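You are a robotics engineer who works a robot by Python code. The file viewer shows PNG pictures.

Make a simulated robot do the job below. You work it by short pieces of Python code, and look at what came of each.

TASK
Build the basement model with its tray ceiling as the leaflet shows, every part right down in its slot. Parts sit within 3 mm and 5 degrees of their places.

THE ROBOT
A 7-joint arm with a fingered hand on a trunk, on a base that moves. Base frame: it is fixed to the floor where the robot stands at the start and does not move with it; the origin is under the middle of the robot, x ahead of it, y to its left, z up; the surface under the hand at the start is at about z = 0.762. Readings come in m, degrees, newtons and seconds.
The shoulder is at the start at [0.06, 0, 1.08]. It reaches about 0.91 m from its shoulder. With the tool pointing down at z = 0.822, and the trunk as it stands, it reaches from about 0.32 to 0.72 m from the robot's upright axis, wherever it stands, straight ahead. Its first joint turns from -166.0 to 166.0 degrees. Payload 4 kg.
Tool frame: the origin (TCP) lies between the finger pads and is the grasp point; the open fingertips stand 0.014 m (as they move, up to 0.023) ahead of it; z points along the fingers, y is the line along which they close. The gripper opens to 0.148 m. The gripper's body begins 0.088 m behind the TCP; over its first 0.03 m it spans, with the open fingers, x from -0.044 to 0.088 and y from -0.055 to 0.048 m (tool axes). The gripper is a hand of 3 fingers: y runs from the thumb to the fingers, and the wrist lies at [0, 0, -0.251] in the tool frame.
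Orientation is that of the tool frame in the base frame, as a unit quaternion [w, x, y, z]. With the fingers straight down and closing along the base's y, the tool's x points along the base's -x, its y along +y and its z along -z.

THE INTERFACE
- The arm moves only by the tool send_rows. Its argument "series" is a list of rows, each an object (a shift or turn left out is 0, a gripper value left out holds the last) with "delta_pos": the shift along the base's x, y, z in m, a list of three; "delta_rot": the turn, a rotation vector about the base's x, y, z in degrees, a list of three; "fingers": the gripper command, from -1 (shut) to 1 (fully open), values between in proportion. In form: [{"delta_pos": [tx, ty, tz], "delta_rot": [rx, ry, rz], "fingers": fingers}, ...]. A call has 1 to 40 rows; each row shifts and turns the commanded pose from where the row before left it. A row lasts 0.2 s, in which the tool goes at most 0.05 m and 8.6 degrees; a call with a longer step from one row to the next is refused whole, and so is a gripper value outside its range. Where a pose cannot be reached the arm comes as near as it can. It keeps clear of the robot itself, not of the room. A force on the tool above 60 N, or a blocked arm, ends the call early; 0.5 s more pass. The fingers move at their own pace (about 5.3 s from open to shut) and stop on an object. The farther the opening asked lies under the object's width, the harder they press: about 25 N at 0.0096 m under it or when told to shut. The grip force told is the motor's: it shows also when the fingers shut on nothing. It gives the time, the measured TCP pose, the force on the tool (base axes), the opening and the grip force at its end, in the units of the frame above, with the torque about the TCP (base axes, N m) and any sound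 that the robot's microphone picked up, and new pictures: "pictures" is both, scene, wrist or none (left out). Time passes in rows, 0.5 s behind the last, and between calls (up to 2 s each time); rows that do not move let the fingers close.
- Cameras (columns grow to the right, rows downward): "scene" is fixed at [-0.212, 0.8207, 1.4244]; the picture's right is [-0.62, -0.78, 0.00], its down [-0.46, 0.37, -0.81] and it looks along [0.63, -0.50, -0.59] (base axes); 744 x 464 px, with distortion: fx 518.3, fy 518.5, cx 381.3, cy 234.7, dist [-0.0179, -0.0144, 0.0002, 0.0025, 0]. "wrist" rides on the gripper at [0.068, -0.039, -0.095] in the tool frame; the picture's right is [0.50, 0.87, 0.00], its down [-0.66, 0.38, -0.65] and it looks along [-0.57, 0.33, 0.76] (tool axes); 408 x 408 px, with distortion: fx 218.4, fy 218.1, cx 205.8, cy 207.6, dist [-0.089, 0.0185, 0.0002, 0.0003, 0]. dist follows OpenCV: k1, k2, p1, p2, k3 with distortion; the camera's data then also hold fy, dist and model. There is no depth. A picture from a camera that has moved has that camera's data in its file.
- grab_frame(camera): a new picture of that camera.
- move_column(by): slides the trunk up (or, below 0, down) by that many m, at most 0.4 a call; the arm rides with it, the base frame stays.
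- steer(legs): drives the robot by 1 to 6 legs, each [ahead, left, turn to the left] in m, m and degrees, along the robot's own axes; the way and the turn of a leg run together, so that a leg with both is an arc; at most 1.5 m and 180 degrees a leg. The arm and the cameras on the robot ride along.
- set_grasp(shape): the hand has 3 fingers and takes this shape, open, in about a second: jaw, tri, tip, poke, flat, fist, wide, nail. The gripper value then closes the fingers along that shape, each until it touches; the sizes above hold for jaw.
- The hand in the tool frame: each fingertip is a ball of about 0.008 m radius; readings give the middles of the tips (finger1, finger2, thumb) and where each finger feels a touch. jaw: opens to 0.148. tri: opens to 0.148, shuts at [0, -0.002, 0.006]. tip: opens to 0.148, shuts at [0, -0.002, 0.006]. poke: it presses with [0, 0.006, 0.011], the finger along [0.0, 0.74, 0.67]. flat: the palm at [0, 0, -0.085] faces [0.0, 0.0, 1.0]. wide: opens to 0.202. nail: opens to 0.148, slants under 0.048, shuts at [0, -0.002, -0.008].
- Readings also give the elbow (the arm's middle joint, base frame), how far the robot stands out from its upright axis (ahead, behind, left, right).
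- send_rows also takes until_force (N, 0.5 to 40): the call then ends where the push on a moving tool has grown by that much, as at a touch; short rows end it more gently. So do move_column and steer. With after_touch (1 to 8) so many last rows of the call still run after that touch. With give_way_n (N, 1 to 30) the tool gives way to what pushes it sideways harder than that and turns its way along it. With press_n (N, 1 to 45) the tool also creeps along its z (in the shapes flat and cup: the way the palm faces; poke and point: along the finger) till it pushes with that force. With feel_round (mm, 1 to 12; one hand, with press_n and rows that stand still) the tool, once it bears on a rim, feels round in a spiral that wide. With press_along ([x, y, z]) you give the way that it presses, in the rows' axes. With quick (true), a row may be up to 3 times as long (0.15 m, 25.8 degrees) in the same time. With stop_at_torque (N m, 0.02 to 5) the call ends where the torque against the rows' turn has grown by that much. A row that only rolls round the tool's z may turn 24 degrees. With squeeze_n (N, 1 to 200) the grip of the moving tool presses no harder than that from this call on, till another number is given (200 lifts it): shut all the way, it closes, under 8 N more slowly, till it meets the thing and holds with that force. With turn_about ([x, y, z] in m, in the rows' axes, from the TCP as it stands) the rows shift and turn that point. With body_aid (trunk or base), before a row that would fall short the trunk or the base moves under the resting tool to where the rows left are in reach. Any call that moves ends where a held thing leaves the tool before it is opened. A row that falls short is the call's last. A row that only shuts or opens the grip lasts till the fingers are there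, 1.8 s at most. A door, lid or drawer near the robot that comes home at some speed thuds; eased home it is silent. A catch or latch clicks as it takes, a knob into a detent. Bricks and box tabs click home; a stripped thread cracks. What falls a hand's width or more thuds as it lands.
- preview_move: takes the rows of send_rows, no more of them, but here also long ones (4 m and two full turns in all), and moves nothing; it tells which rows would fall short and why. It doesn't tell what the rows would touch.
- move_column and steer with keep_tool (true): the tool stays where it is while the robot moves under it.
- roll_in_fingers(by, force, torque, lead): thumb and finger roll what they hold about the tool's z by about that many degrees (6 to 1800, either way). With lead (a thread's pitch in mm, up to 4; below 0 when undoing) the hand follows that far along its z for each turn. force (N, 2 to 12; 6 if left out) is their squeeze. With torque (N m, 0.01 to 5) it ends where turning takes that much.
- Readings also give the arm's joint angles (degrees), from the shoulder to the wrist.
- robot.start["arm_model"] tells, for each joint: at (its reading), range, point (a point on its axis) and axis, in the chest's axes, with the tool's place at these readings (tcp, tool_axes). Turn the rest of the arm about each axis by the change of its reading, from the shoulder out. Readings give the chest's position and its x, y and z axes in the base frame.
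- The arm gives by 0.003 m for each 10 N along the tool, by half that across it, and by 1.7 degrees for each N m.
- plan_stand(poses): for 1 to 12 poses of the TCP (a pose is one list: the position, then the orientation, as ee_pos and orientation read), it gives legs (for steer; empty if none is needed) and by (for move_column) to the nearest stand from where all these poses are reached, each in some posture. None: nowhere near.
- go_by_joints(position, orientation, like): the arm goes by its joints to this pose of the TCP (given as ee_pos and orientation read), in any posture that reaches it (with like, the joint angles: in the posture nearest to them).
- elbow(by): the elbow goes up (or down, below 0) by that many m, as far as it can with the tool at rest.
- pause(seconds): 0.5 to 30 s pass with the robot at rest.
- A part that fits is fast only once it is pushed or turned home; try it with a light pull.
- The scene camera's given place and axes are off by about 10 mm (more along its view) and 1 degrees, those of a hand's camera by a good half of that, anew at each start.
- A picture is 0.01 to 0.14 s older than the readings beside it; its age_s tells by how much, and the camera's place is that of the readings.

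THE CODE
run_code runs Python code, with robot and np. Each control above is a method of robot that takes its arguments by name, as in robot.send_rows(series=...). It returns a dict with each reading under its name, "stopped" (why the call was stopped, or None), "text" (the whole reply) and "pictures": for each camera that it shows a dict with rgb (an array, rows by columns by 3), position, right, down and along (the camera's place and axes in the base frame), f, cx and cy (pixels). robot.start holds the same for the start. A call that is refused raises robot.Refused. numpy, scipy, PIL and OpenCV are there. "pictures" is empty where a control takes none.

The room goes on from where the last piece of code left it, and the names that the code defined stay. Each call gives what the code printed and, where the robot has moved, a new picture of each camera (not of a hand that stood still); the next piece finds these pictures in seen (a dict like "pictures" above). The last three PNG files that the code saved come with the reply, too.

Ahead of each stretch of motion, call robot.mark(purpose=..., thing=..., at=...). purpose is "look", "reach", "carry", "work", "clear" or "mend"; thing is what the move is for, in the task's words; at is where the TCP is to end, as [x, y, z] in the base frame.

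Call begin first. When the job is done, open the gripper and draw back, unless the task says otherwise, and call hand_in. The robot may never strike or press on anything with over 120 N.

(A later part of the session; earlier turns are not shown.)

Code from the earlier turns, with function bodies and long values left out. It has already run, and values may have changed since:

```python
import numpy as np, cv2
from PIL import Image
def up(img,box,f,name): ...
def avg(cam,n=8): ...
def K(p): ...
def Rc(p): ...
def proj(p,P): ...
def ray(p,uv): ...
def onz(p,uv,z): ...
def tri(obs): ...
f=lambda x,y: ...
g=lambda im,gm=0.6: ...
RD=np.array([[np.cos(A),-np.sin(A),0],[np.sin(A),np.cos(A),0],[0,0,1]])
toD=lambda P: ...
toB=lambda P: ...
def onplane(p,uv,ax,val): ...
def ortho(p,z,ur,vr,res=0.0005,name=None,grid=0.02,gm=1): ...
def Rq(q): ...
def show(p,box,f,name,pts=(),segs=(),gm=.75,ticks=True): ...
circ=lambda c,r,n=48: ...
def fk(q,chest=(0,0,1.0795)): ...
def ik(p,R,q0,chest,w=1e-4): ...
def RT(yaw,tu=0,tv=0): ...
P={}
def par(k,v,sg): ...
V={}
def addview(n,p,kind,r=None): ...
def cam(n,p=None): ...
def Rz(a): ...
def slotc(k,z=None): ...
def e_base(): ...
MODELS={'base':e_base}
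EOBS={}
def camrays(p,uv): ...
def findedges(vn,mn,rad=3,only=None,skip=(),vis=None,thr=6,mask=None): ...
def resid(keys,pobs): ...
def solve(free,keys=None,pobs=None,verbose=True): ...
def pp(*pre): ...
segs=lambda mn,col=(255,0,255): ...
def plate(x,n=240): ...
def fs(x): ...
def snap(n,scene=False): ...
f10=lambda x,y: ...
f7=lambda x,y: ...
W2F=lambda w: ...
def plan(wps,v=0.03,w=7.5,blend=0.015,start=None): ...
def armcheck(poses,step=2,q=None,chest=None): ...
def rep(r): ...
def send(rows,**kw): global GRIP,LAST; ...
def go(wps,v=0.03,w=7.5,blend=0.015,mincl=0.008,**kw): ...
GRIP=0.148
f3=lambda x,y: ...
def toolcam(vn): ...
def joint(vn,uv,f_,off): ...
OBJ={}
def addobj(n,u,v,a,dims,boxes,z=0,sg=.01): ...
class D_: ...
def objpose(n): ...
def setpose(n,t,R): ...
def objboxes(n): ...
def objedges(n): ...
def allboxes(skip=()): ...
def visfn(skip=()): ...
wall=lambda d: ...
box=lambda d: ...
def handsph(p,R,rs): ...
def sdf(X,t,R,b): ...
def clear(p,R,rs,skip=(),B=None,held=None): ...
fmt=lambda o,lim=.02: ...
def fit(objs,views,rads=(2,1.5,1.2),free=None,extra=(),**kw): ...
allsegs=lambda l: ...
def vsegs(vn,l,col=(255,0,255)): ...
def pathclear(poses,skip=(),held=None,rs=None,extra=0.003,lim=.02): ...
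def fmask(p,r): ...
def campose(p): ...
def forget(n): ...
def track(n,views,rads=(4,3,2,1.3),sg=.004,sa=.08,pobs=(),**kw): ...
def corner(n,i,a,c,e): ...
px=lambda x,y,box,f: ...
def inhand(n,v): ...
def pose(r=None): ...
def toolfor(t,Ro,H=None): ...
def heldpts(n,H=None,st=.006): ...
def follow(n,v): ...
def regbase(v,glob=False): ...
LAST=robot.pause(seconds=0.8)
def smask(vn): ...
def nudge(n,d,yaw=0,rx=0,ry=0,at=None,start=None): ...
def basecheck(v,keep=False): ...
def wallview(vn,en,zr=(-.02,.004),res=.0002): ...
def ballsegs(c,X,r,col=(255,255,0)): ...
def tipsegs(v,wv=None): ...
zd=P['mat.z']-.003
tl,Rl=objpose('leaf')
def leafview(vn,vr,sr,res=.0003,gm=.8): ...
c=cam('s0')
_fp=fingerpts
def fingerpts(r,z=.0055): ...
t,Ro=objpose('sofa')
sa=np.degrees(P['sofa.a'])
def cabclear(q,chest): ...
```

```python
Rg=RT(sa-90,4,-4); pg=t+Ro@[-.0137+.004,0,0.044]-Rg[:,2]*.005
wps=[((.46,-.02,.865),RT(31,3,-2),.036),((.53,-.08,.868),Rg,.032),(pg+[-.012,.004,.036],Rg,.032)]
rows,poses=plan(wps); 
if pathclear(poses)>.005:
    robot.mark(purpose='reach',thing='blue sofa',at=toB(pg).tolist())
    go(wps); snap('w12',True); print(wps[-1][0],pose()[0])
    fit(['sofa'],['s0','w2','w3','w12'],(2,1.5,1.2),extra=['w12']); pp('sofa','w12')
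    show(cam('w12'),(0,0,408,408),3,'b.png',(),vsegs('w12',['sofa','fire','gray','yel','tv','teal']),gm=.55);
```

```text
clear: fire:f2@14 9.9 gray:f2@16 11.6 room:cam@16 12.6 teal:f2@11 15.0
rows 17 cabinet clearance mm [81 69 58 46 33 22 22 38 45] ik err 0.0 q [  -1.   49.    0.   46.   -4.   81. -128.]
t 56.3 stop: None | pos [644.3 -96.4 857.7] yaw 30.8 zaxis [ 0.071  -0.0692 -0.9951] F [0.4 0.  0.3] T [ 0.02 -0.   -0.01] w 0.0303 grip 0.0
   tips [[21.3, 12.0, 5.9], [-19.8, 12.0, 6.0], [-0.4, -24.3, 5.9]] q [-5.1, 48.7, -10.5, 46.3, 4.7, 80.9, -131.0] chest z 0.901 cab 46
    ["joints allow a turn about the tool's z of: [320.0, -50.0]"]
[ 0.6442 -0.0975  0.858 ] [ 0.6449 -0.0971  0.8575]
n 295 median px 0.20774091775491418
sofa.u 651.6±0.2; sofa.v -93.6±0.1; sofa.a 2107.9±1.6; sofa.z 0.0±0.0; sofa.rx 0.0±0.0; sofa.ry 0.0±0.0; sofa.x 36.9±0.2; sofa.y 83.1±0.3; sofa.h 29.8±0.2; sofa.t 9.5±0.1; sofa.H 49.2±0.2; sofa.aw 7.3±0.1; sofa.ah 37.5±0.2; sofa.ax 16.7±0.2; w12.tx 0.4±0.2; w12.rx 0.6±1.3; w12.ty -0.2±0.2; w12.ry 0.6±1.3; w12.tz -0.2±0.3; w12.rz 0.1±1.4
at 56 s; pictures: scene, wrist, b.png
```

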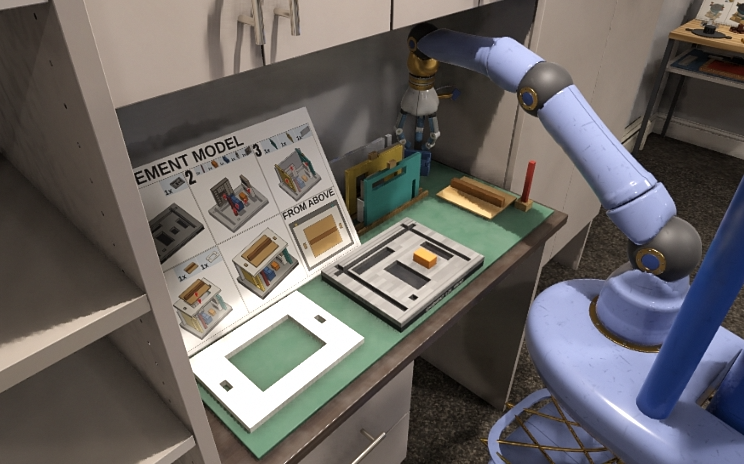

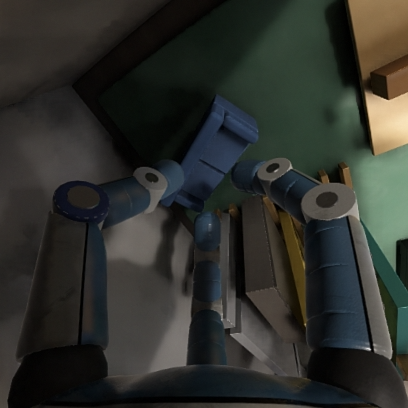

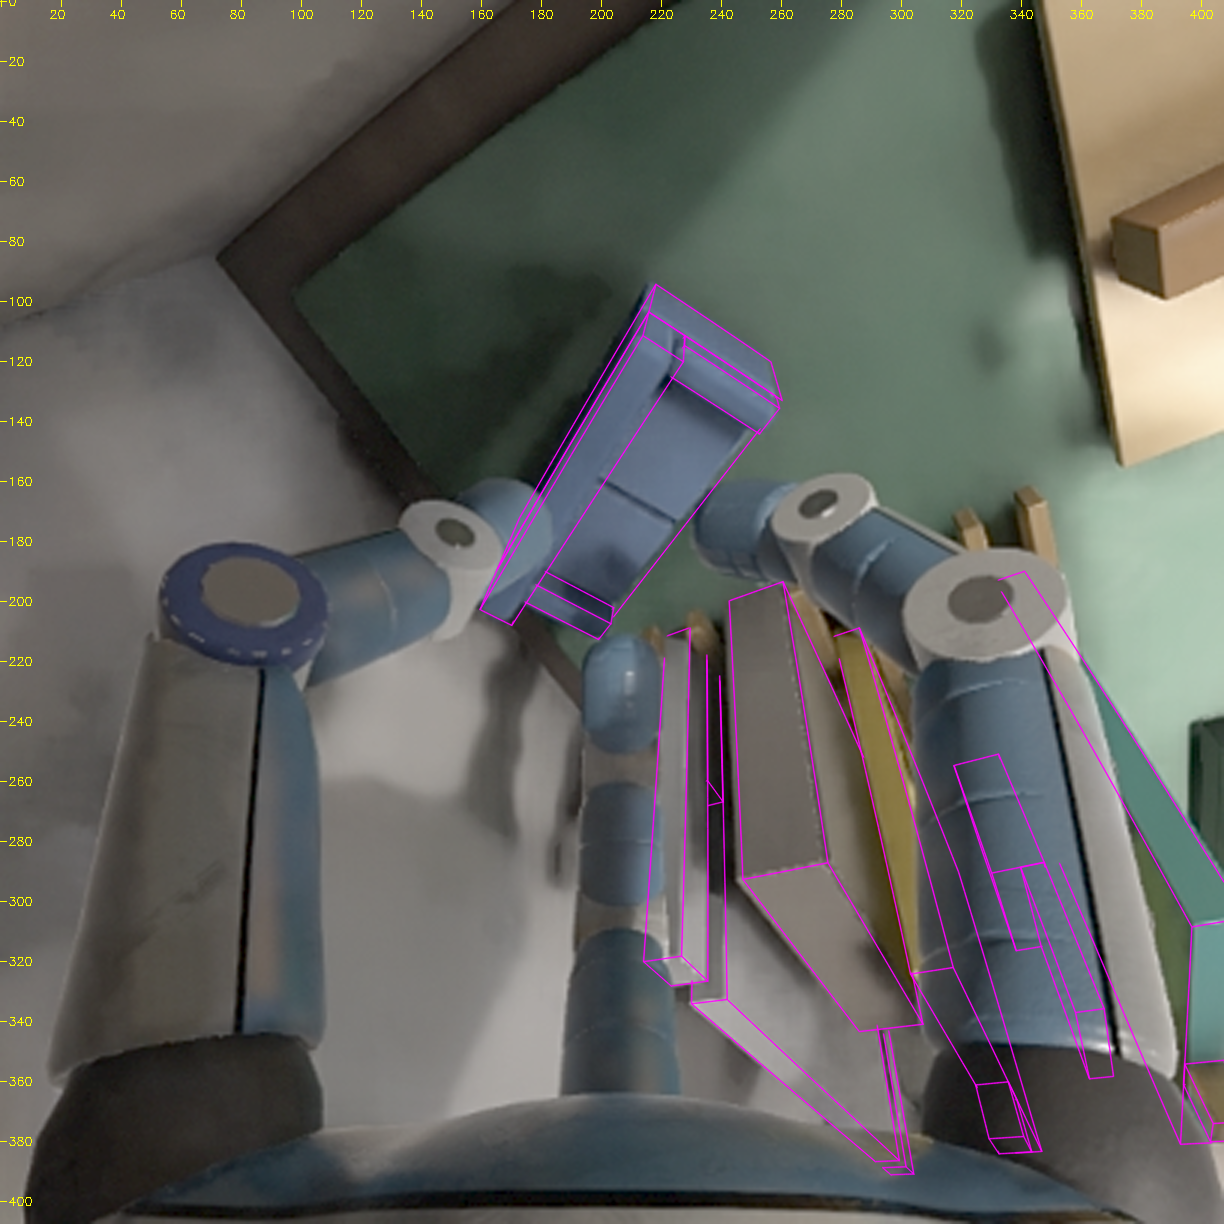

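```python
print('wall',onplane(cam('w12'),[f3(216,257),f3(400,498),f3(575,705),f3(513,0)],2,zd))
fit(['fire'],['s0','w2','w3','w12'],(2,1.5,1.2)); pp('fire')
t,Ro=objpose('sofa'); pg=t+Ro@[-.0137+.0045,0,0.0435]-Rg[:,2]*.0055
rows,poses=plan([(pg+[-.001,0,.014],Rg),(pg,Rg)],v=.012,blend=.004); pathclear(poses,rs=.024)
go([(pg+[-.001,0,.014],Rg),(pg,Rg)],v=.012,blend=.004,until_force=4); print(pg,pose()[0])
if np.linalg.norm(pose()[0]-pg)<.0025:
    send([{'fingers':-1},{},{}],squeeze_n=10)
snap('w13',True); track('sofa',['w13'],(3,2,1.5,1.2)); HELD=inhand('sofa','w13')
show(cam('w13'),(100,80,320,280),5,'b.png',(),vsegs('w13',['sofa']),gm=.55);
```

```text
wall [[ 0.7297 -0.1957  0.77  ]
 [ 0.7309 -0.1112  0.77  ]
 [ 0.7272 -0.0029  0.77  ]
 [ 0.6263 -0.1979  0.77  ]]
n 97 median px 0.30938422581131436
fire.u 638.8±0.1; fire.v 21.4±0.4; fire.a 9.1±3.0; fire.z 0.0±0.0; fire.rx 0.0±0.0; fire.ry 0.0±0.0; fire.x 21.6±0.1; fire.y 99.3±0.8; fire.h 103.7±0.1
clear: sofa:f1@5 2.6 room:body@5 7.6 gray:f2@0 13.0
rows 6 cabinet clearance mm [52 62 67 67] ik err 0.0 q [  -1.   52.   -0.   46.   -4.   78. -128.]
t 58.4 stop: None | pos [654.8 -99.5 821.4] yaw 30.9 zaxis [ 0.073  -0.0687 -0.995 ] F [0.  0.  0.5] T [ 0.    0.   -0.01] w 0.0303 grip 0.0
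   tips [[21.3, 12.0, 5.9], [-19.8, 12.0, 6.0], [-0.4, -24.3, 5.9]] q [-4.7, 51.7, -10.0, 46.8, 4.7, 77.2, -131.0] chest z 0.8999 cab 66
    ["joints allow a turn about the tool's z of: [320.0, -50.0]"]
[ 0.6559 -0.1011  0.822 ] [ 0.6553 -0.1008  0.823 ]
t 60.6 stop: None | pos [654.9 -99.6 820.9] yaw 30.9 zaxis [ 0.073  -0.0687 -0.995 ] F [ 0.4 -0.7 -0.3] T [ 0.02 -0.02  0.  ] w 0.0106 grip 10.2
   tips [[7.7, 6.1, 3.8], [-4.6, 5.8, 3.7], [-0.2, -15.1, 5.6]] q [-4.7, 51.8, -10.0, 46.8, 4.7, 77.1, -131.0] chest z 0.8999 cab 67
    ['mean force: [0.19, -0.01, 0.13]', 'touch: [[0.0066, 0.0023, 0.0039], [-0.004, 0.0023, 0.0053], [0.0001, -0.0103, 0.0064]]', "joints allow a turn about the tool's z of: [320.0, -50.0]"]
n 142 median px 0.17973356645656557
sofa pos [651.5 -93.7 775.5] yaw,rx,ry [121.66  -1.54   0.87] sd [0.09 0.11 0.2  0.09 0.11 0.15]
in hand [ 0.8 12.7 46.1]
at 61 s; pictures: scene, wrist, b.png
```

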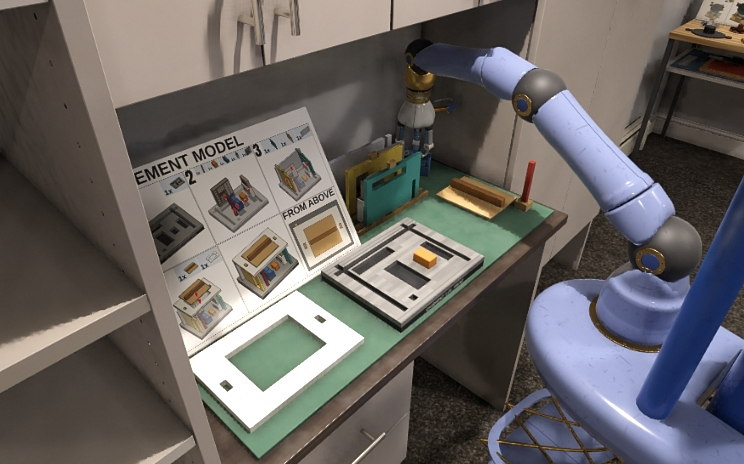

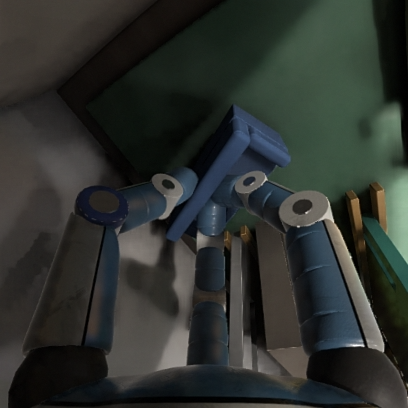

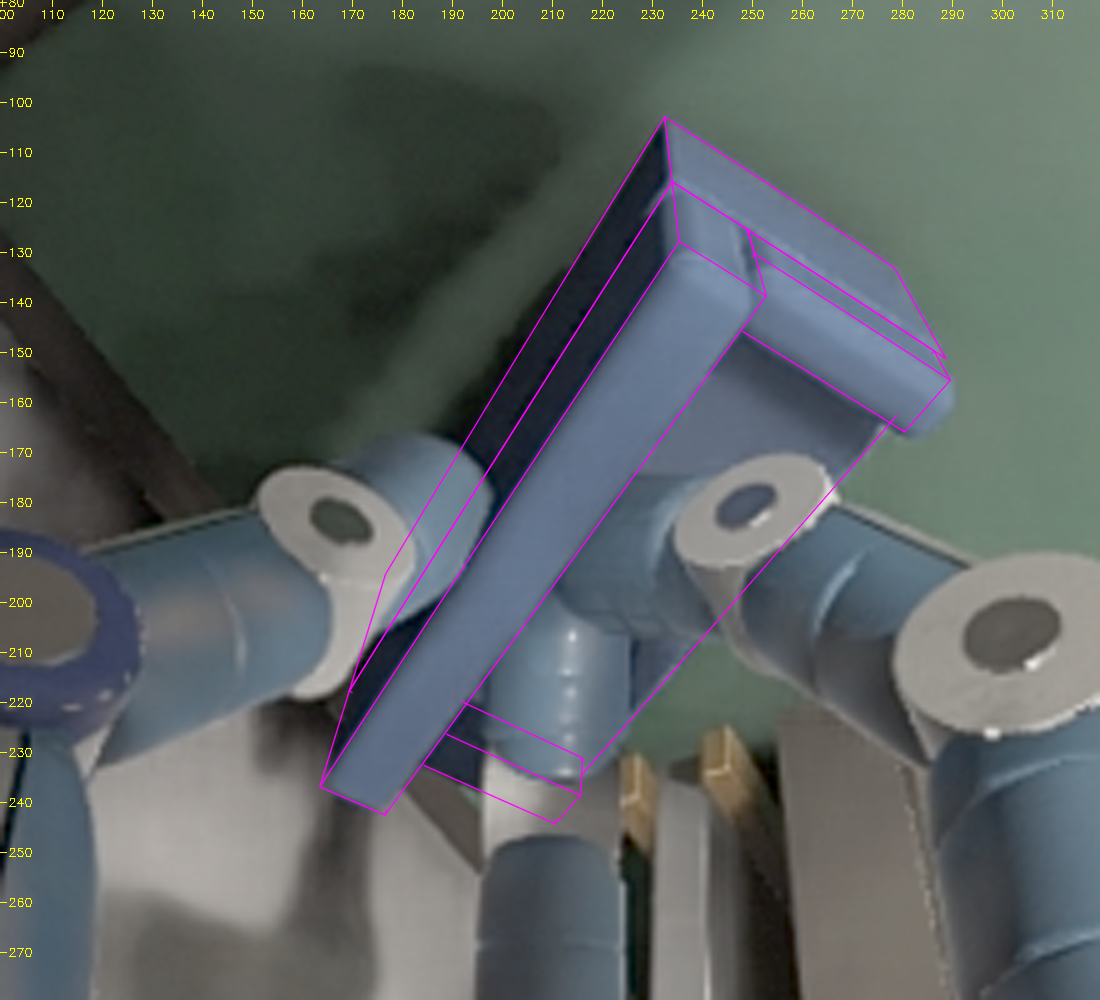

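```python
OBJ['room']['boxes']=lambda d:[(.726,.9,-.3,.9,-.1,1),(.43,.9,-.3,-.194,-.1,1),(.43,.9,-.3,.9,.444,1),(.26,.9,-.3,.9,-.1,0),(.26,.9,.69,.9,-.1,1)]
p0,R0=pose(); RS=Rz(P['base.a']-np.pi/2); pe,Re=toolfor(slotc('sofa')+[0,0,.012],RS)
wps=[(p0+[-.012,.003,.035],R0),((.545,-.08,.866),RT(5,3,-2)),((.455,-.005,.875),RT(-50,2,0)),((.40,.14,.88),RT(-120,0,1)),(pe+[0,-.005,.025],Re),(pe,Re)]
rows,poses=plan(wps,w=8); print(pe,Re[:,2])
if pathclear(poses[1:],skip=('sofa',),held=heldpts('sofa'),rs=.014)>.005:
    robot.mark(purpose='carry',thing='blue sofa',at=toB(pe-[0,0,.022]).tolist())
    go(wps,w=8); snap('w14',True); print(pe,pose()[0])
    follow('sofa','w14'); regbase('w14',True); track('sofa',['w14','s14']); HELD=inhand('sofa','w14'); print(slotc('sofa'),np.degrees(P['base.a']))
    a=show(cam('s14'),(370,230,450,300),12,None,(),vsegs('s14',['sofa'])+vsegs('s14',['base'],(0,255,255)),gm=.7); b=show(cam('w14'),(100,70,320,280),4,None,(),vsegs('w14',['sofa'])+vsegs('w14',['base'],(0,255,255)),gm=.6)
    Image.fromarray(np.hstack([a,b])).save('a.png')
```

```text
[0.3744 0.2587 0.8535] [-0.0004  0.0797 -0.9968]
clear: room:held@0 8.3 plate:held@29 12.0 tray:held@3 14.1 table:held@28 17.9 fire:f2@1 18.8 gray:f2@0 19.9
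rows 31 cabinet clearance mm [44 23 20 22 26 33 37 40 43 46 50 53 56 60 74 81] ik err 0.0 q [-43.  14.   0. 103.   4.  60. 123.]
t 67.2 stop: None | pos [374.5 259.6 851.9] yaw -180.0 zaxis [-0.0021  0.0842 -0.9964] F [-0.2  0.3 -0.7] T [-0.02  0.02  0.02] w 0.011 grip 10.1
   tips [[7.3, 5.7, 3.7], [-4.6, 5.8, 3.7], [-0.2, -15.1, 5.6]] q [-65.0, 15.3, -25.8, 103.1, 12.3, 61.1, 116.4] chest z 0.8996 cab 84
    ['touch: [[0.0049, 0.0028, 0.0041], [-0.0029, 0.0019, 0.0053], [-0.0004, -0.0095, 0.0066]]', "joints allow a turn about the tool's z of: [60.0, -300.0]"]
[0.3744 0.2587 0.8535] [0.3764 0.2614 0.8533]
n 2785 median px 0.11572645049062259
W.rx 3.5±0.8; W.tx -0.5±0.3; W.ry -0.2±1.0; W.ty 1.3±0.4; W.rz -4.7±1.0; W.tz -2.3±0.4; mat.z 773.4±0.8; base.u 400.5±0.2; base.v 228.4±0.2; base.a 11.6±1.3; base.z 794.7±0.4
w14.tx 0.3±0.4; w14.rx 0.2±1.2; w14.ty 0.2±0.3; w14.ry -1.4±1.0; w14.tz -0.2±0.3; w14.rz -0.3±1.0
n 245 median px 0.3267044953750726
sofa pos [377.6 252.2 806.6] yaw,rx,ry [-89.22   0.8    0.14] sd [0.09 0.1  0.15 0.09 0.12 0.13]
in hand [ 1.3 13.  45.8]
[0.3751 0.25   0.7947] 0.663901684804757
at 67 s; pictures: scene, wrist, a.png
```

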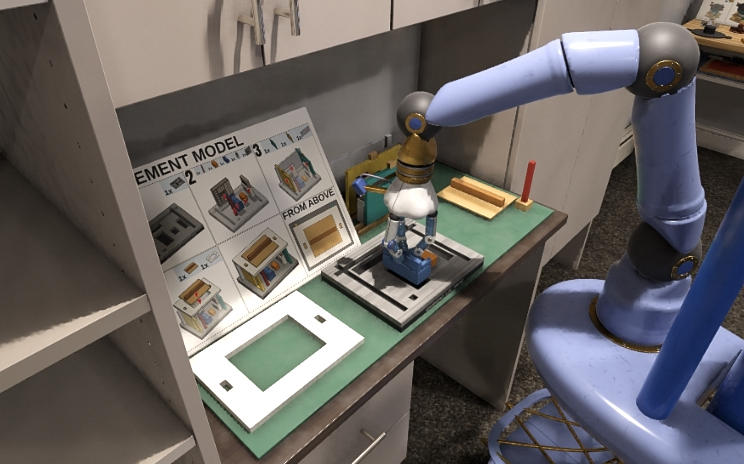

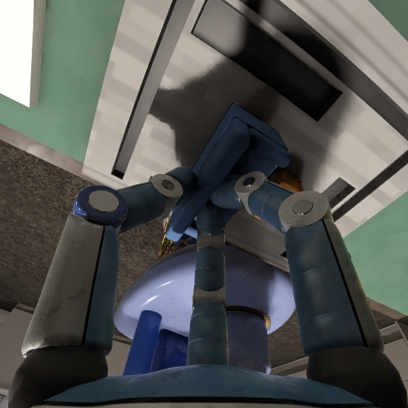

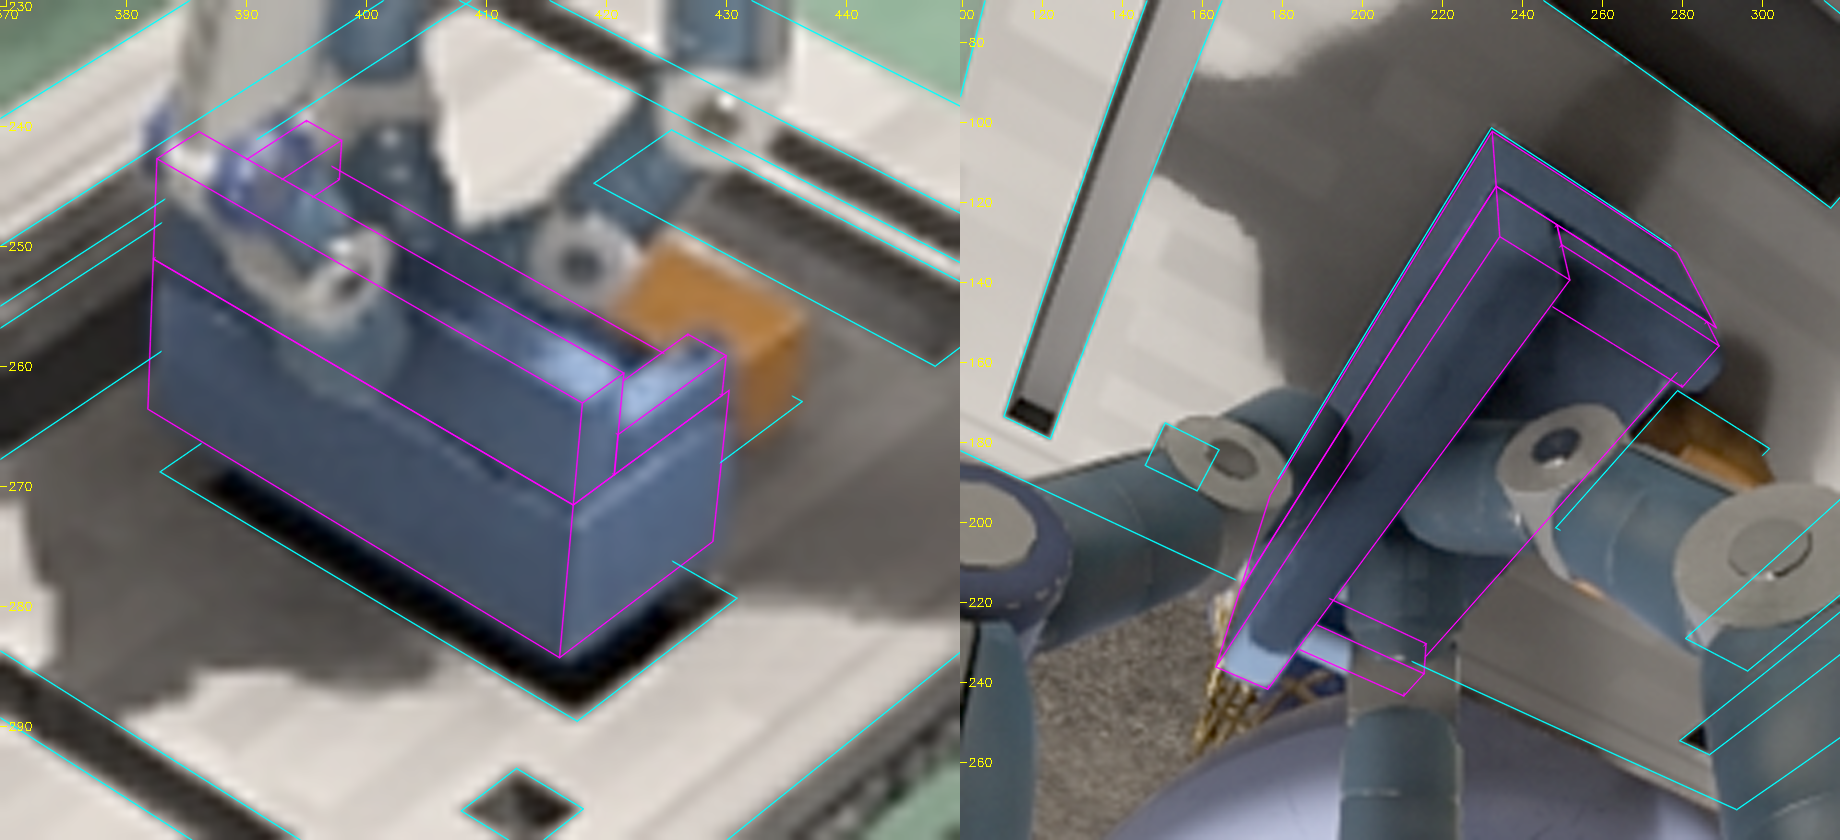

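```python
SIG={}
def resid(keys,pobs):
    cs={}; Es={}; r=[np.zeros(0)]
    for (vn,mn) in keys:
        if vn not in cs: cs[vn]=cam(vn)
        if mn not in Es: Es[mn]=MODELS[mn]()
        c=cs[vn]; M=Rc(c)@RD; o=toD(c['position']); ob=EOBS[vn,mn]
        if not ob: continue
        AB=(np.array([Es[mn][e[0]] for e in ob])-o)@M.T
        N=np.cross(AB[:,0],AB[:,1]); N/=np.hypot(N[:,0],N[:,1])[:,None]
        sg=np.full(len(ob),.5) if mn=='base' else np.hypot(.35,.0005*c['f']/np.maximum(AB[:,:,2].mean(1),.04))
        for n_,e,q in zip(N,ob,sg): r.append(e[1]@n_*c['f']/q)
    for vn,fn,uv,sg in pobs:
        if vn not in cs: cs[vn]=cam(vn)
        r.append((proj(cs[vn],toB(fn()))[0]-uv)/sg)
    return np.concatenate(r)
def snap(n,scene=True):
    p=avg('wrist',4); addview(n,p,'W',LAST); V[n]['mask']=fmask(p,LAST)
    if scene: m='s'+n[1:]; addview(m,avg('scene',4),'S',LAST); V[m]['mask']=smask(m)
V['s14']['mask']=smask('s14')
track('sofa',['w14','s14'],(2,1.5,1.5),only=['0.']); 
fit(['sofa'],['w14','s14'],(1.5,1.2),free=['sofa.'+k for k in ('u','v','z','a','rx','ry','x','y','h')],only=['0.']); forget('sofa'); pp('sofa','base.sofa'); HELD=inhand('sofa','w14')
def both(n,v,sb,wb,sf=12,wf=4,extra=('base',)):
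    a=show(cam('s'+v),sb,sf,None,(),vsegs('s'+v,n)+vsegs('s'+v,extra,(0,255,255)),gm=.7); b=show(cam('w'+v),wb,wf,None,(),vsegs('w'+v,n)+vsegs('w'+v,extra,(0,255,255)),gm=.6)
    h=max(len(a),len(b)); Image.fromarray(np.hstack([np.pad(x,((0,h-len(x)),(0,0),(0,0))) for x in (a,b)])).save('a.png')
both(['sofa'],'14',(370,230,450,300),(100,70,320,280),10,3)
```

```text
n 93 median px 0.13453194196051196
n 92 median px 0.1409305949377781
sofa pos [377.4 251.8 804.8] yaw,rx,ry [-88.91   0.99   0.13] sd [0.17 0.17 0.29 0.23 0.32 0.38]
n 93 median px 0.1372340671478874
base.sofa.u -25.1±0.1; base.sofa.v 21.9±0.1; base.sofa.du 84.7±0.2; base.sofa.dv 38.8±0.2; sofa.u 377.2±0.2; sofa.v 251.9±0.2; sofa.a -1550.3±4.1; sofa.z 31.7±0.4; sofa.rx 16.8±5.9; sofa.ry 3.1±7.8; sofa.x 37.0±0.3; sofa.y 83.5±0.4; sofa.h 29.9±0.5; sofa.t 9.5±0.1; sofa.H 49.2±0.2; sofa.aw 7.3±0.1; sofa.ah 37.5±0.2; sofa.ax 16.7±0.2
in hand [ 1.  13.5 47.3]
at 67 s; pictures: a.png
```

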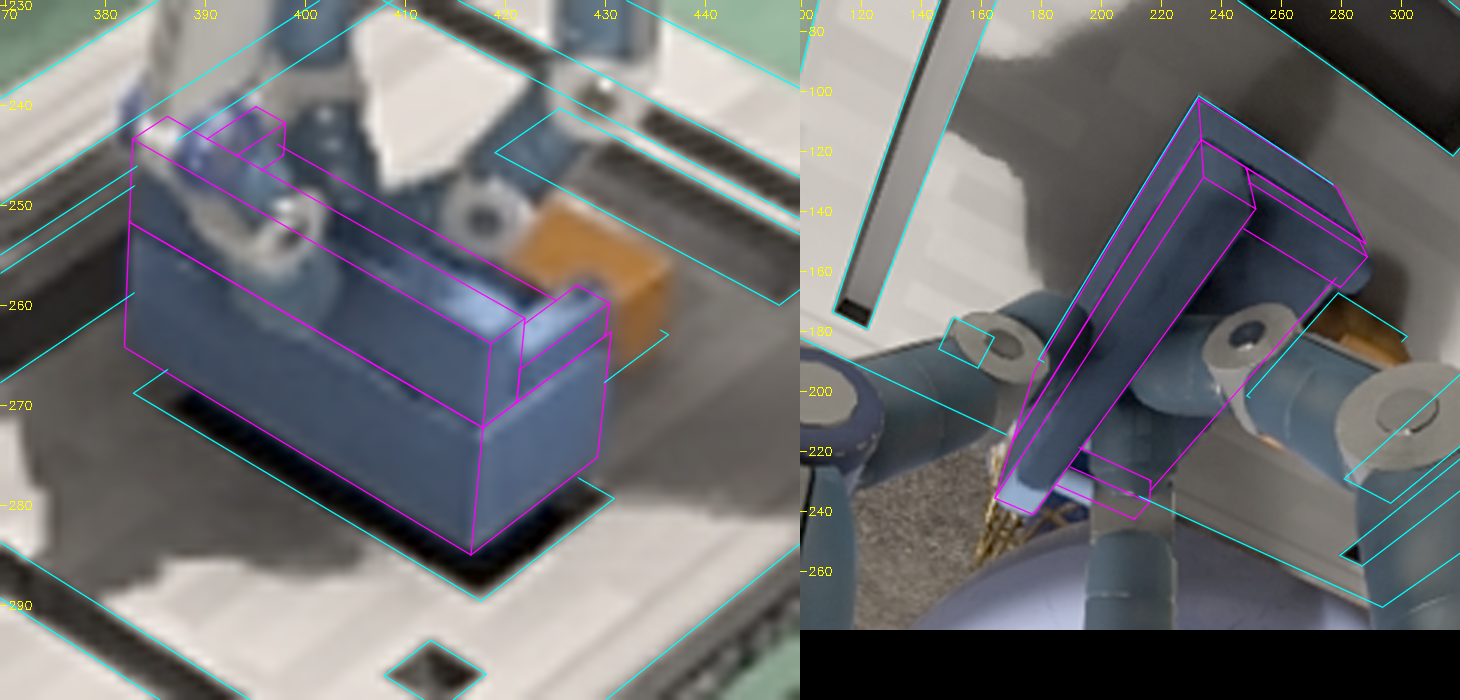

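```python
def status(n,v,slot,yaw0,rads=(2,1.5,1.2),**kw):
    global HELD
    snap('w'+v); follow(n,'w'+v); regbase('w'+v); track(n,['w'+v,'s'+v],rads,**kw); HELD=inhand(n,'w'+v)
    print('   ERR mm',np.round((objpose(n)[0]-slotc(slot))*1000,2),'yaw %.2f'%((np.degrees(P[n+'.a']-P['base.a'])-yaw0+180)%360-180),'tool',np.round(pose()[0]*1000,1))
pe,Re=toolfor(slotc('sofa')+[0,0,.002],RS)
go([(pe+[0,0,.003],Re),(pe,Re)],v=.004,w=2,blend=.002,until_force=3); print(pe)
status('sofa','15','sofa',-90,only=['0.']); both(['sofa'],'15',(370,230,450,300),(100,70,320,280),10,3)
```

```text
rows 5 cabinet clearance mm [81 83 84] ik err 0.0 q [-43.  15.  -0. 103.   5.  60. 123.]
t 68.6 stop: None | pos [373.1 258.1 844.2] yaw 179.4 zaxis [-0.018   0.0815 -0.9965] F [ 0.8  0.6 -0.8] T [ 0.01 -0.01  0.04] w 0.0101 grip 9.6
   tips [[7.3, 5.7, 3.7], [-3.8, 5.6, 4.8], [-0.2, -15.1, 5.6]] q [-64.5, 16.1, -25.7, 103.6, 13.1, 60.8, 116.1] chest z 0.8996 cab 88
    ['touch: [[0.0053, 0.0016, 0.0041], [-0.0028, 0.0021, 0.0049], [0.0, -0.0095, 0.0058]]', "joints allow a turn about the tool's z of: [60.0, -300.0]"]
[0.3751 0.2598 0.8449]
w15.tx 0.2±0.2; w15.rx 0.6±1.1; w15.ty -0.0±0.2; w15.ry -1.7±0.8; w15.tz 1.0±0.1; w15.rz -2.8±0.9
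n 83 median px 0.15550119603547108
sofa pos [376.  250.1 796.5] yaw,rx,ry [-89.84   0.45   0.22] sd [0.17 0.18 0.36 0.23 0.33 0.41]
in hand [ 0.5 13.3 48.7]
   ERR mm [0.9  0.01 1.87] yaw -0.50 tool [376.4 259.5 846.1]
at 69 s; pictures: scene, wrist, a.png
```

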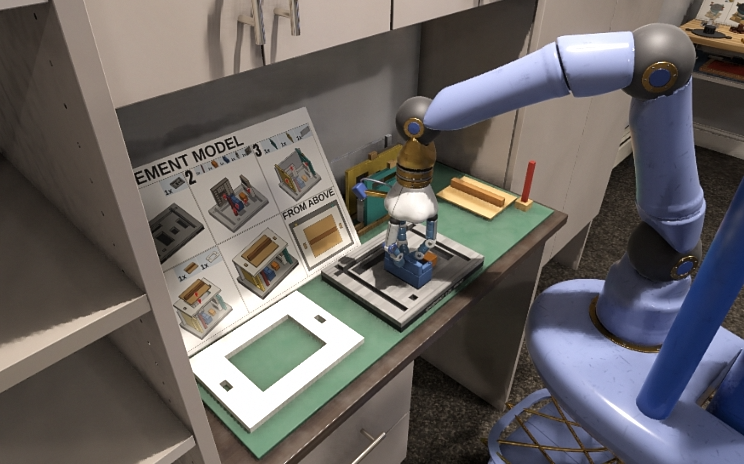

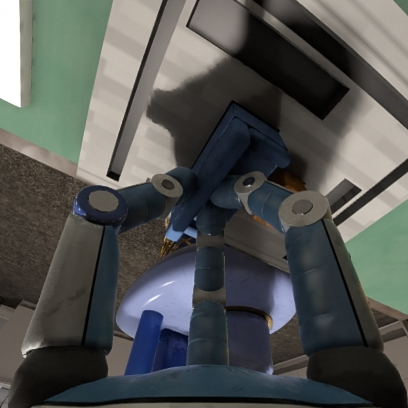

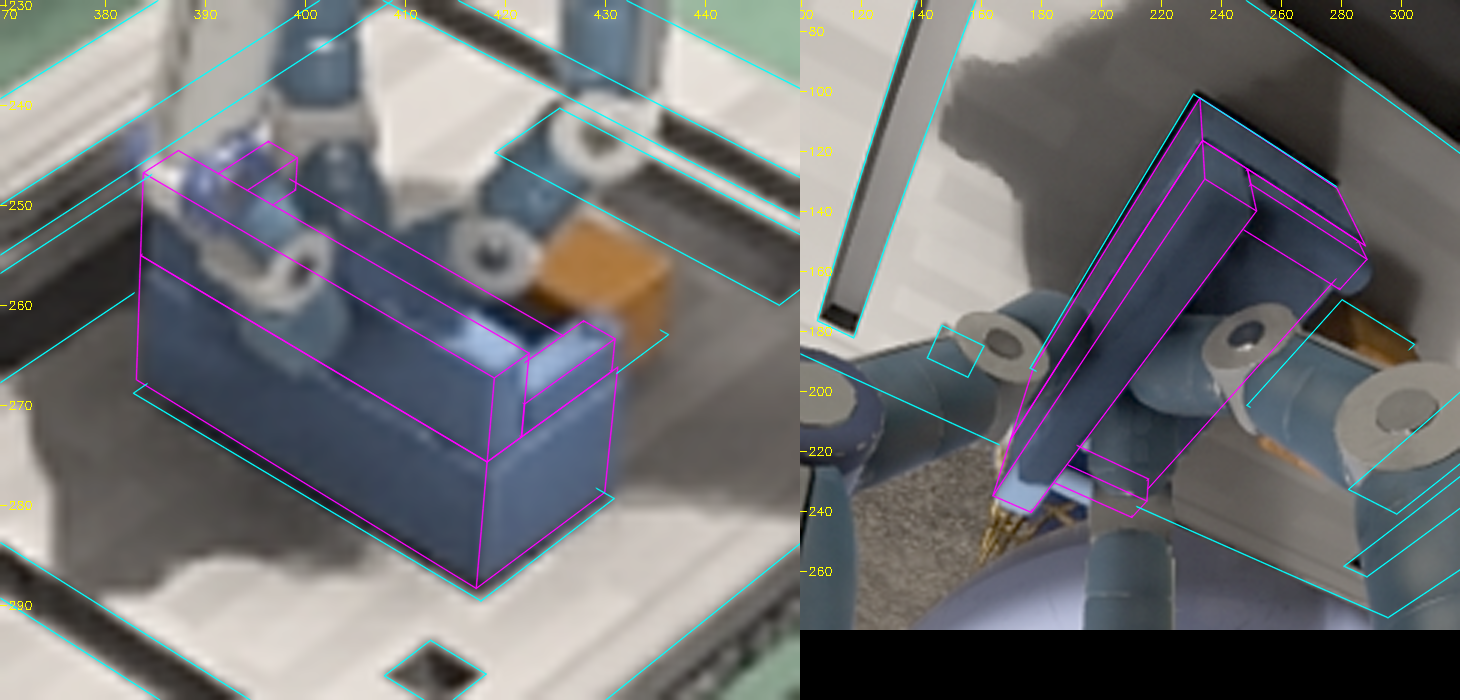

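```python
p1,R1=nudge('sofa',[-.4,0,-.7],.4)
go([(p1,R1),(p1-[0,0,.013],R1)],v=.003,w=2,blend=0,until_force=4)
status('sofa','16','sofa',-90,only=['0.']); both(['sofa'],'16',(370,230,450,300),(100,70,320,280),10,3)
```

```text
rows 7 cabinet clearance mm [85 88 90 91] ik err 0.0 q [-43.  16.  -0. 104.   5.  58. 122.]
t 70.6 stop: stopped in row 7: the force on the tool changed by as much as was asked; the commanded pose now lies on the row's line, as far along as the tool got | pos [372.3 258.8 832.7] yaw 179.4 zaxis [-0.0161  0.0794 -0.9967] F [-0.6 -0.5  1.3] T [-0.01  0.01 -0.01] w 0.0106 grip 9.8
   tips [[7.3, 5.7, 3.7], [-3.8, 5.6, 4.8], [-0.2, -15.1, 5.6]] q [-64.3, 16.9, -25.4, 104.7, 13.6, 59.0, 115.6] chest z 0.8995 cab 96
    ['touch: [[0.0038, 0.0022, 0.0044], [-0.0025, 0.0015, 0.0064], [-0.0002, -0.0096, 0.0061]]', "joints allow a turn about the tool's z of: [60.0, -300.0]", "stopped in row 7: the force on the tool changed by as much as was asked; the commanded pose now lies on the row's line, as far along as the tool got"]
w16.tx 0.3±0.1; w16.rx 0.3±1.0; w16.ty -0.8±0.2; w16.ry -0.8±0.7; w16.tz -0.4±0.1; w16.rz -0.4±0.8
n 41 median px 0.2232021346641098
sofa pos [376.2 250.6 785.3] yaw,rx,ry [-89.17   4.93  -0.31] sd [0.49 0.56 0.43 0.3  0.71 1.04]
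in hand [ 3.2 12.7 47.5]
   ERR mm [ 1.12  0.54 -9.37] yaw 0.17 tool [374.  259.5 833.7]
at 71 s; pictures: scene, wrist, a.png
```

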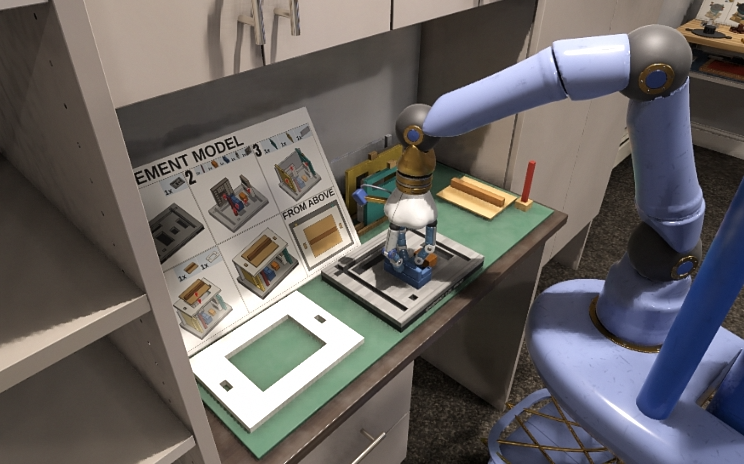

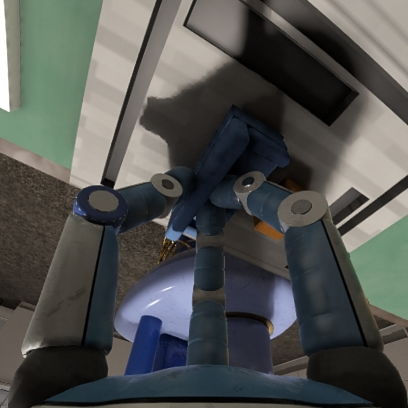

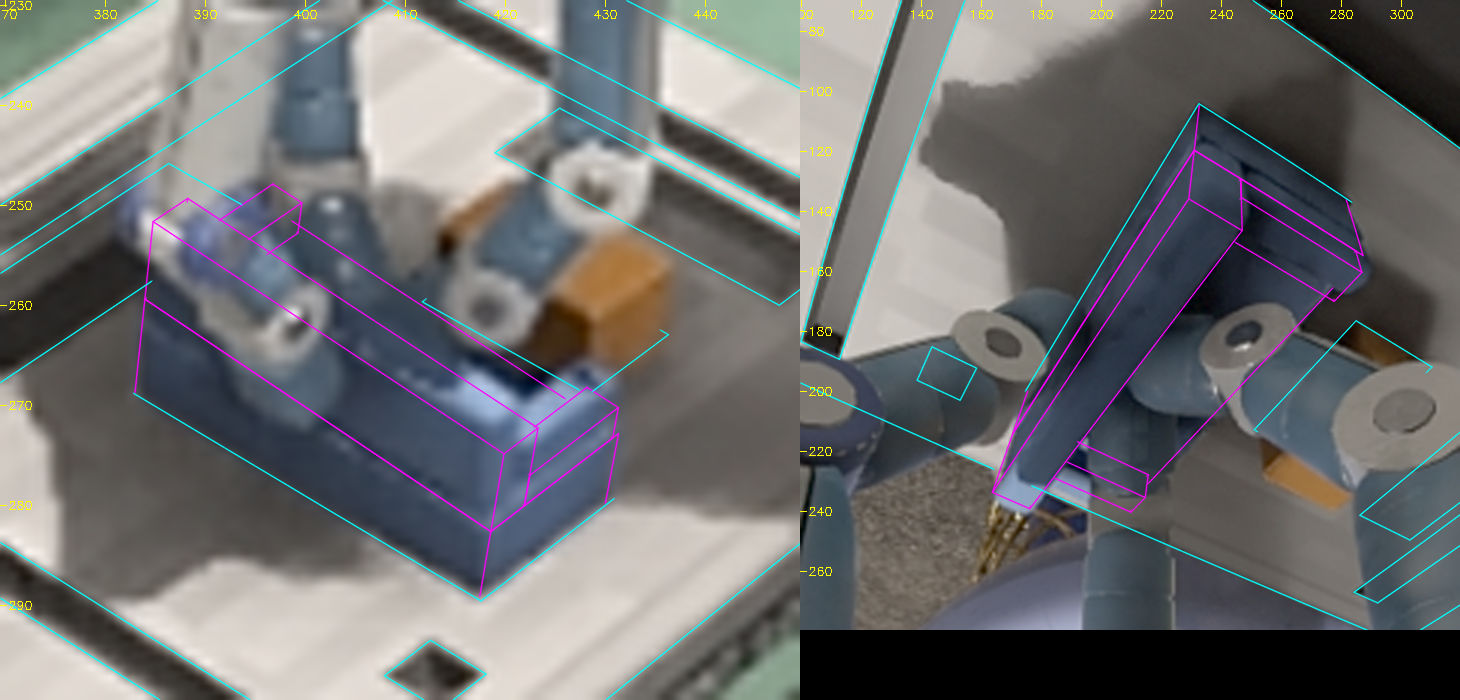

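```python
setpose('sofa',slotc('sofa')-[0,0,.01],RS); setpose('table',slotc('table')-[0,0,.0085],Rz(P['base.a']))
t,Ro=objpose('fire'); Rg=RT(-90+np.degrees(P['fire.a'])); pg=t+Ro@[-.0345,0,P['fire.h']-.008]-Rg[:,2]*.0055; print(pg)
for r_ in (.073,.064,.061): print(r_,fmt(clear(pg,Rg,r_)))
p0,R0=pose(); GRIP0=GRIP; GRIP=.028
wps=[(p0+[0,0,.03],R0),((.42,.12,.885),RT(-135,5,0),.08),((.51,.02,.905),RT(-92,14),.125),(pg+[-.008,0,.026],RT(-89.5,14),.13)]
rows,poses=plan(wps); pathclear(poses[2:],extra=0); armcheck(poses,1); armcheck(poses,1,chest=[-.03,0,.865])
rows,poses=plan([(pg,Rg)],start=wps[-1][:2],v=.006,w=3);armcheck(poses,1); armcheck(poses,1,chest=[-.03,0,.865]); pathclear(poses,rs=.073)
H=(Rg.T@(t-pg),Rg.T@Ro); RF=Rz(P['base.a']+np.pi); pe,Re=toolfor(slotc('fire')+[0,0,.01],RF,H)
w2=[(pg+[0,0,.016],Rg),(pg+[0,-.105,.016],Rg),((.52,-.075,.913),RT(-80,5)),((.45,-.0,.913),RT(-20,3)),((.45,.07,.908),RT(60)),((.468,.16,.906),Re),(pe,Re)]
rows,poses=plan(w2,start=(pg,Rg)); pathclear(poses[1:],skip=('fire',),held=heldpts('fire',H),rs=[.064,.064,.061]); armcheck(poses,q=[0,40,0,60,0,70,0]); armcheck(poses,chest=[-.03,0,.865],q=[0,40,0,60,0,70,0])
print(fmt(clear(pe-[0,0,.02],Re,.072,skip=('fire',)))); GRIP=GRIP0
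```

```text
[0.6042 0.0211 0.8745]
0.073 fire:f2 4.2 yel:f1 9.8 gray:f1 13.2 teal:th 14.1
0.064 fire:f2 -3.2 teal:th 6.5 yel:f1 7.4 gray:f1 15.6
0.061 fire:f2 -5.8 teal:th 3.5 yel:f1 5.9 gray:f1 16.5
clear: yel:f1@15 -6.6 teal:f1@13 -5.0 sofa:th@0 0.8
rows 19 cabinet clearance mm [85 74 68 64 60 56 53 49 45 40 35 30 25 21 16 10  5  3  3  3] ik err 0.0 q [-11.  26.   0.  77.  -1.  62.   3.]
rows 19 cabinet clearance mm [91 77 69 64 60 56 53 49 46 41 36 32 28 24 20 16 14 14 15 15] ik err 0.0 q [-11.  26.   0.  72.  -1.  68.   3.]
rows 7 cabinet clearance mm [ 3  4  7 11 16 21 24 24] ik err 0.0 q [-11.  41.   0.  56.  -0.  83.   2.]
rows 7 cabinet clearance mm [16 18 22 28 35 41 45 45] ik err 0.0 q [-11.  42.   0.  49.  -0.  89.   2.]
clear: yel:f1@0 3.5 fire:f2@6 4.2 gray:f1@6 13.2 teal:th@6 14.1
clear: teal:th@0 3.6 rails:held@0 4.5 yel:f1@3 5.5 sofa:held@31 9.0 plate:held@34 10.0 room:body@14 11.8 gray:held@0 15.3
rows 36 cabinet clearance mm [18 18  3 -5 -3  0  3  6  7  7  7  7  7  7  6  5  5  7  7] ik err 0.0 q [ -39.   30.    0.   69.   -0.   81. -150.]
rows 36 cabinet clearance mm [35 34 20  3  3  4  6  9 10 10 10 11 11 11 10 11 12 14 14] ik err 0.0 q [ -39.   30.    0.   63.   -0.   87. -150.]
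leaf:th 5.4
at 71 s; pictures: none, as the robot has not moved
```

```python
p0,R0=pose()
robot.mark(purpose='clear',thing='blue sofa',at=toB(p0+[0,0,.03]).tolist())
send([{'fingers':W2F(.028)}]); go([(p0+[0,0,.03],R0)],v=.015)
robot.mark(purpose='reach',thing='fireplace',at=toB(pg).tolist())
LAST=robot.move_column(by=-0.035,keep_tool=True); rep(LAST)
wps=[((.42,.12,.885),RT(-135,5,0),.08),((.51,.0,.906),RT(-92,14),.122),(pg+[-.014,-.022,.027],RT(-89.5,14),.13),(pg+[-.003,0,.022],RT(-89.5,12),.13)]
rows,poses=plan(wps,blend=.008)
if pathclear(poses,extra=0)>.003:
    go(wps,blend=.008); snap('w17'); print(wps[-1][0],pose()[0])
    show(cam('w17'),(0,0,408,408),3,'b.png',(),vsegs('w17',['fire','gray','yel','tv','teal']),gm=.55)
    track('sofa',['s17'],(1.5,1.2)); show(cam('s17'),(370,230,450,300),10,'a.png',(),vsegs('s17',['sofa','table']))
```

```text
t 72.1 stop: None | pos [372.3 258.8 832.4] yaw 179.4 zaxis [-0.0161  0.0794 -0.9967] F [ 0.6 -0.7  1.5] T [-0.02 -0.01  0.01] w 0.0284 grip 0.1
   tips [[17.5, 10.5, 5.8], [-18.6, 10.9, 6.4], [0.5, -22.3, 5.4]] q [-64.3, 16.9, -25.4, 104.7, 13.6, 59.0, 115.6] chest z 0.8996 cab 96
    ['mean force: [-0.2, -0.12, 0.34]', "joints allow a turn about the tool's z of: [60.0, -300.0]"]
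rows 5 cabinet clearance mm [85 75 72] ik err 0.0 q [-43.  14.  -0. 101.   5.  63. 123.]
t 73.4 stop: None | pos [372.4 258.8 863.9] yaw 179.4 zaxis [-0.0161  0.0794 -0.9967] F [ 0.7  0.8 -0.3] T [0.03 0.01 0.  ] w 0.0285 grip 0.1
   tips [[19.5, 10.6, 6.3], [-18.6, 10.9, 6.4], [0.5, -22.3, 5.4]] q [-64.6, 14.8, -25.6, 101.7, 12.0, 63.8, 117.2] chest z 0.8996 cab 75
    ["joints allow a turn about the tool's z of: [60.0, -300.0]"]
t 74.6 stop: None | pos [372.4 259.  864.3] yaw 179.4 zaxis [-0.0161  0.0794 -0.9967] F [-0.  -0.1  0.5] T [ 0.01  0.01 -0.02] w 0.0285 grip 0.2
   tips [[19.5, 10.6, 6.3], [-18.6, 10.9, 6.4], [0.5, -22.3, 5.4]] q [-65.3, 13.2, -26.3, 97.7, 10.9, 69.2, 118.5] chest z 0.8675 cab 75
clear: yel:f1@16 4.6 teal:f1@13 8.6 fire:f1@17 15.5 sofa:f1@0 16.8 gray:f1@17 18.6
rows 18 cabinet clearance mm [68 59 52 44 34 25 17 12 16 16] ik err 0.0 q [-11.  29.   0.  68.  -1.  71.   2.]
t 78.7 stop: None | pos [597.5  19.8 897.5] yaw -89.4 zaxis [ 0.2046  0.0024 -0.9788] F [-0.5  0.3 -0.5] T [0.02 0.02 0.01] w 0.1294 grip 0.1
   tips [[63.7, 36.4, 6.4], [-63.3, 36.8, 5.7], [-0.2, -73.7, 5.9]] q [-28.1, 30.5, -29.0, 68.6, 15.9, 72.8, -7.9] chest z 0.865 cab 20
    ["joints allow a turn about the tool's z of: [200.0, -180.0]"]
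[0.6012 0.0211 0.8965] [0.5977 0.0213 0.8968]
n 86 median px 0.17268658021373154
sofa pos [375.  249.6 786.1] yaw,rx,ry [-89.58   0.22  -0.34] sd [1.67 1.99 2.02 0.39 0.41 0.49]
at 79 s; pictures: scene, wrist, b.png, a.png
```

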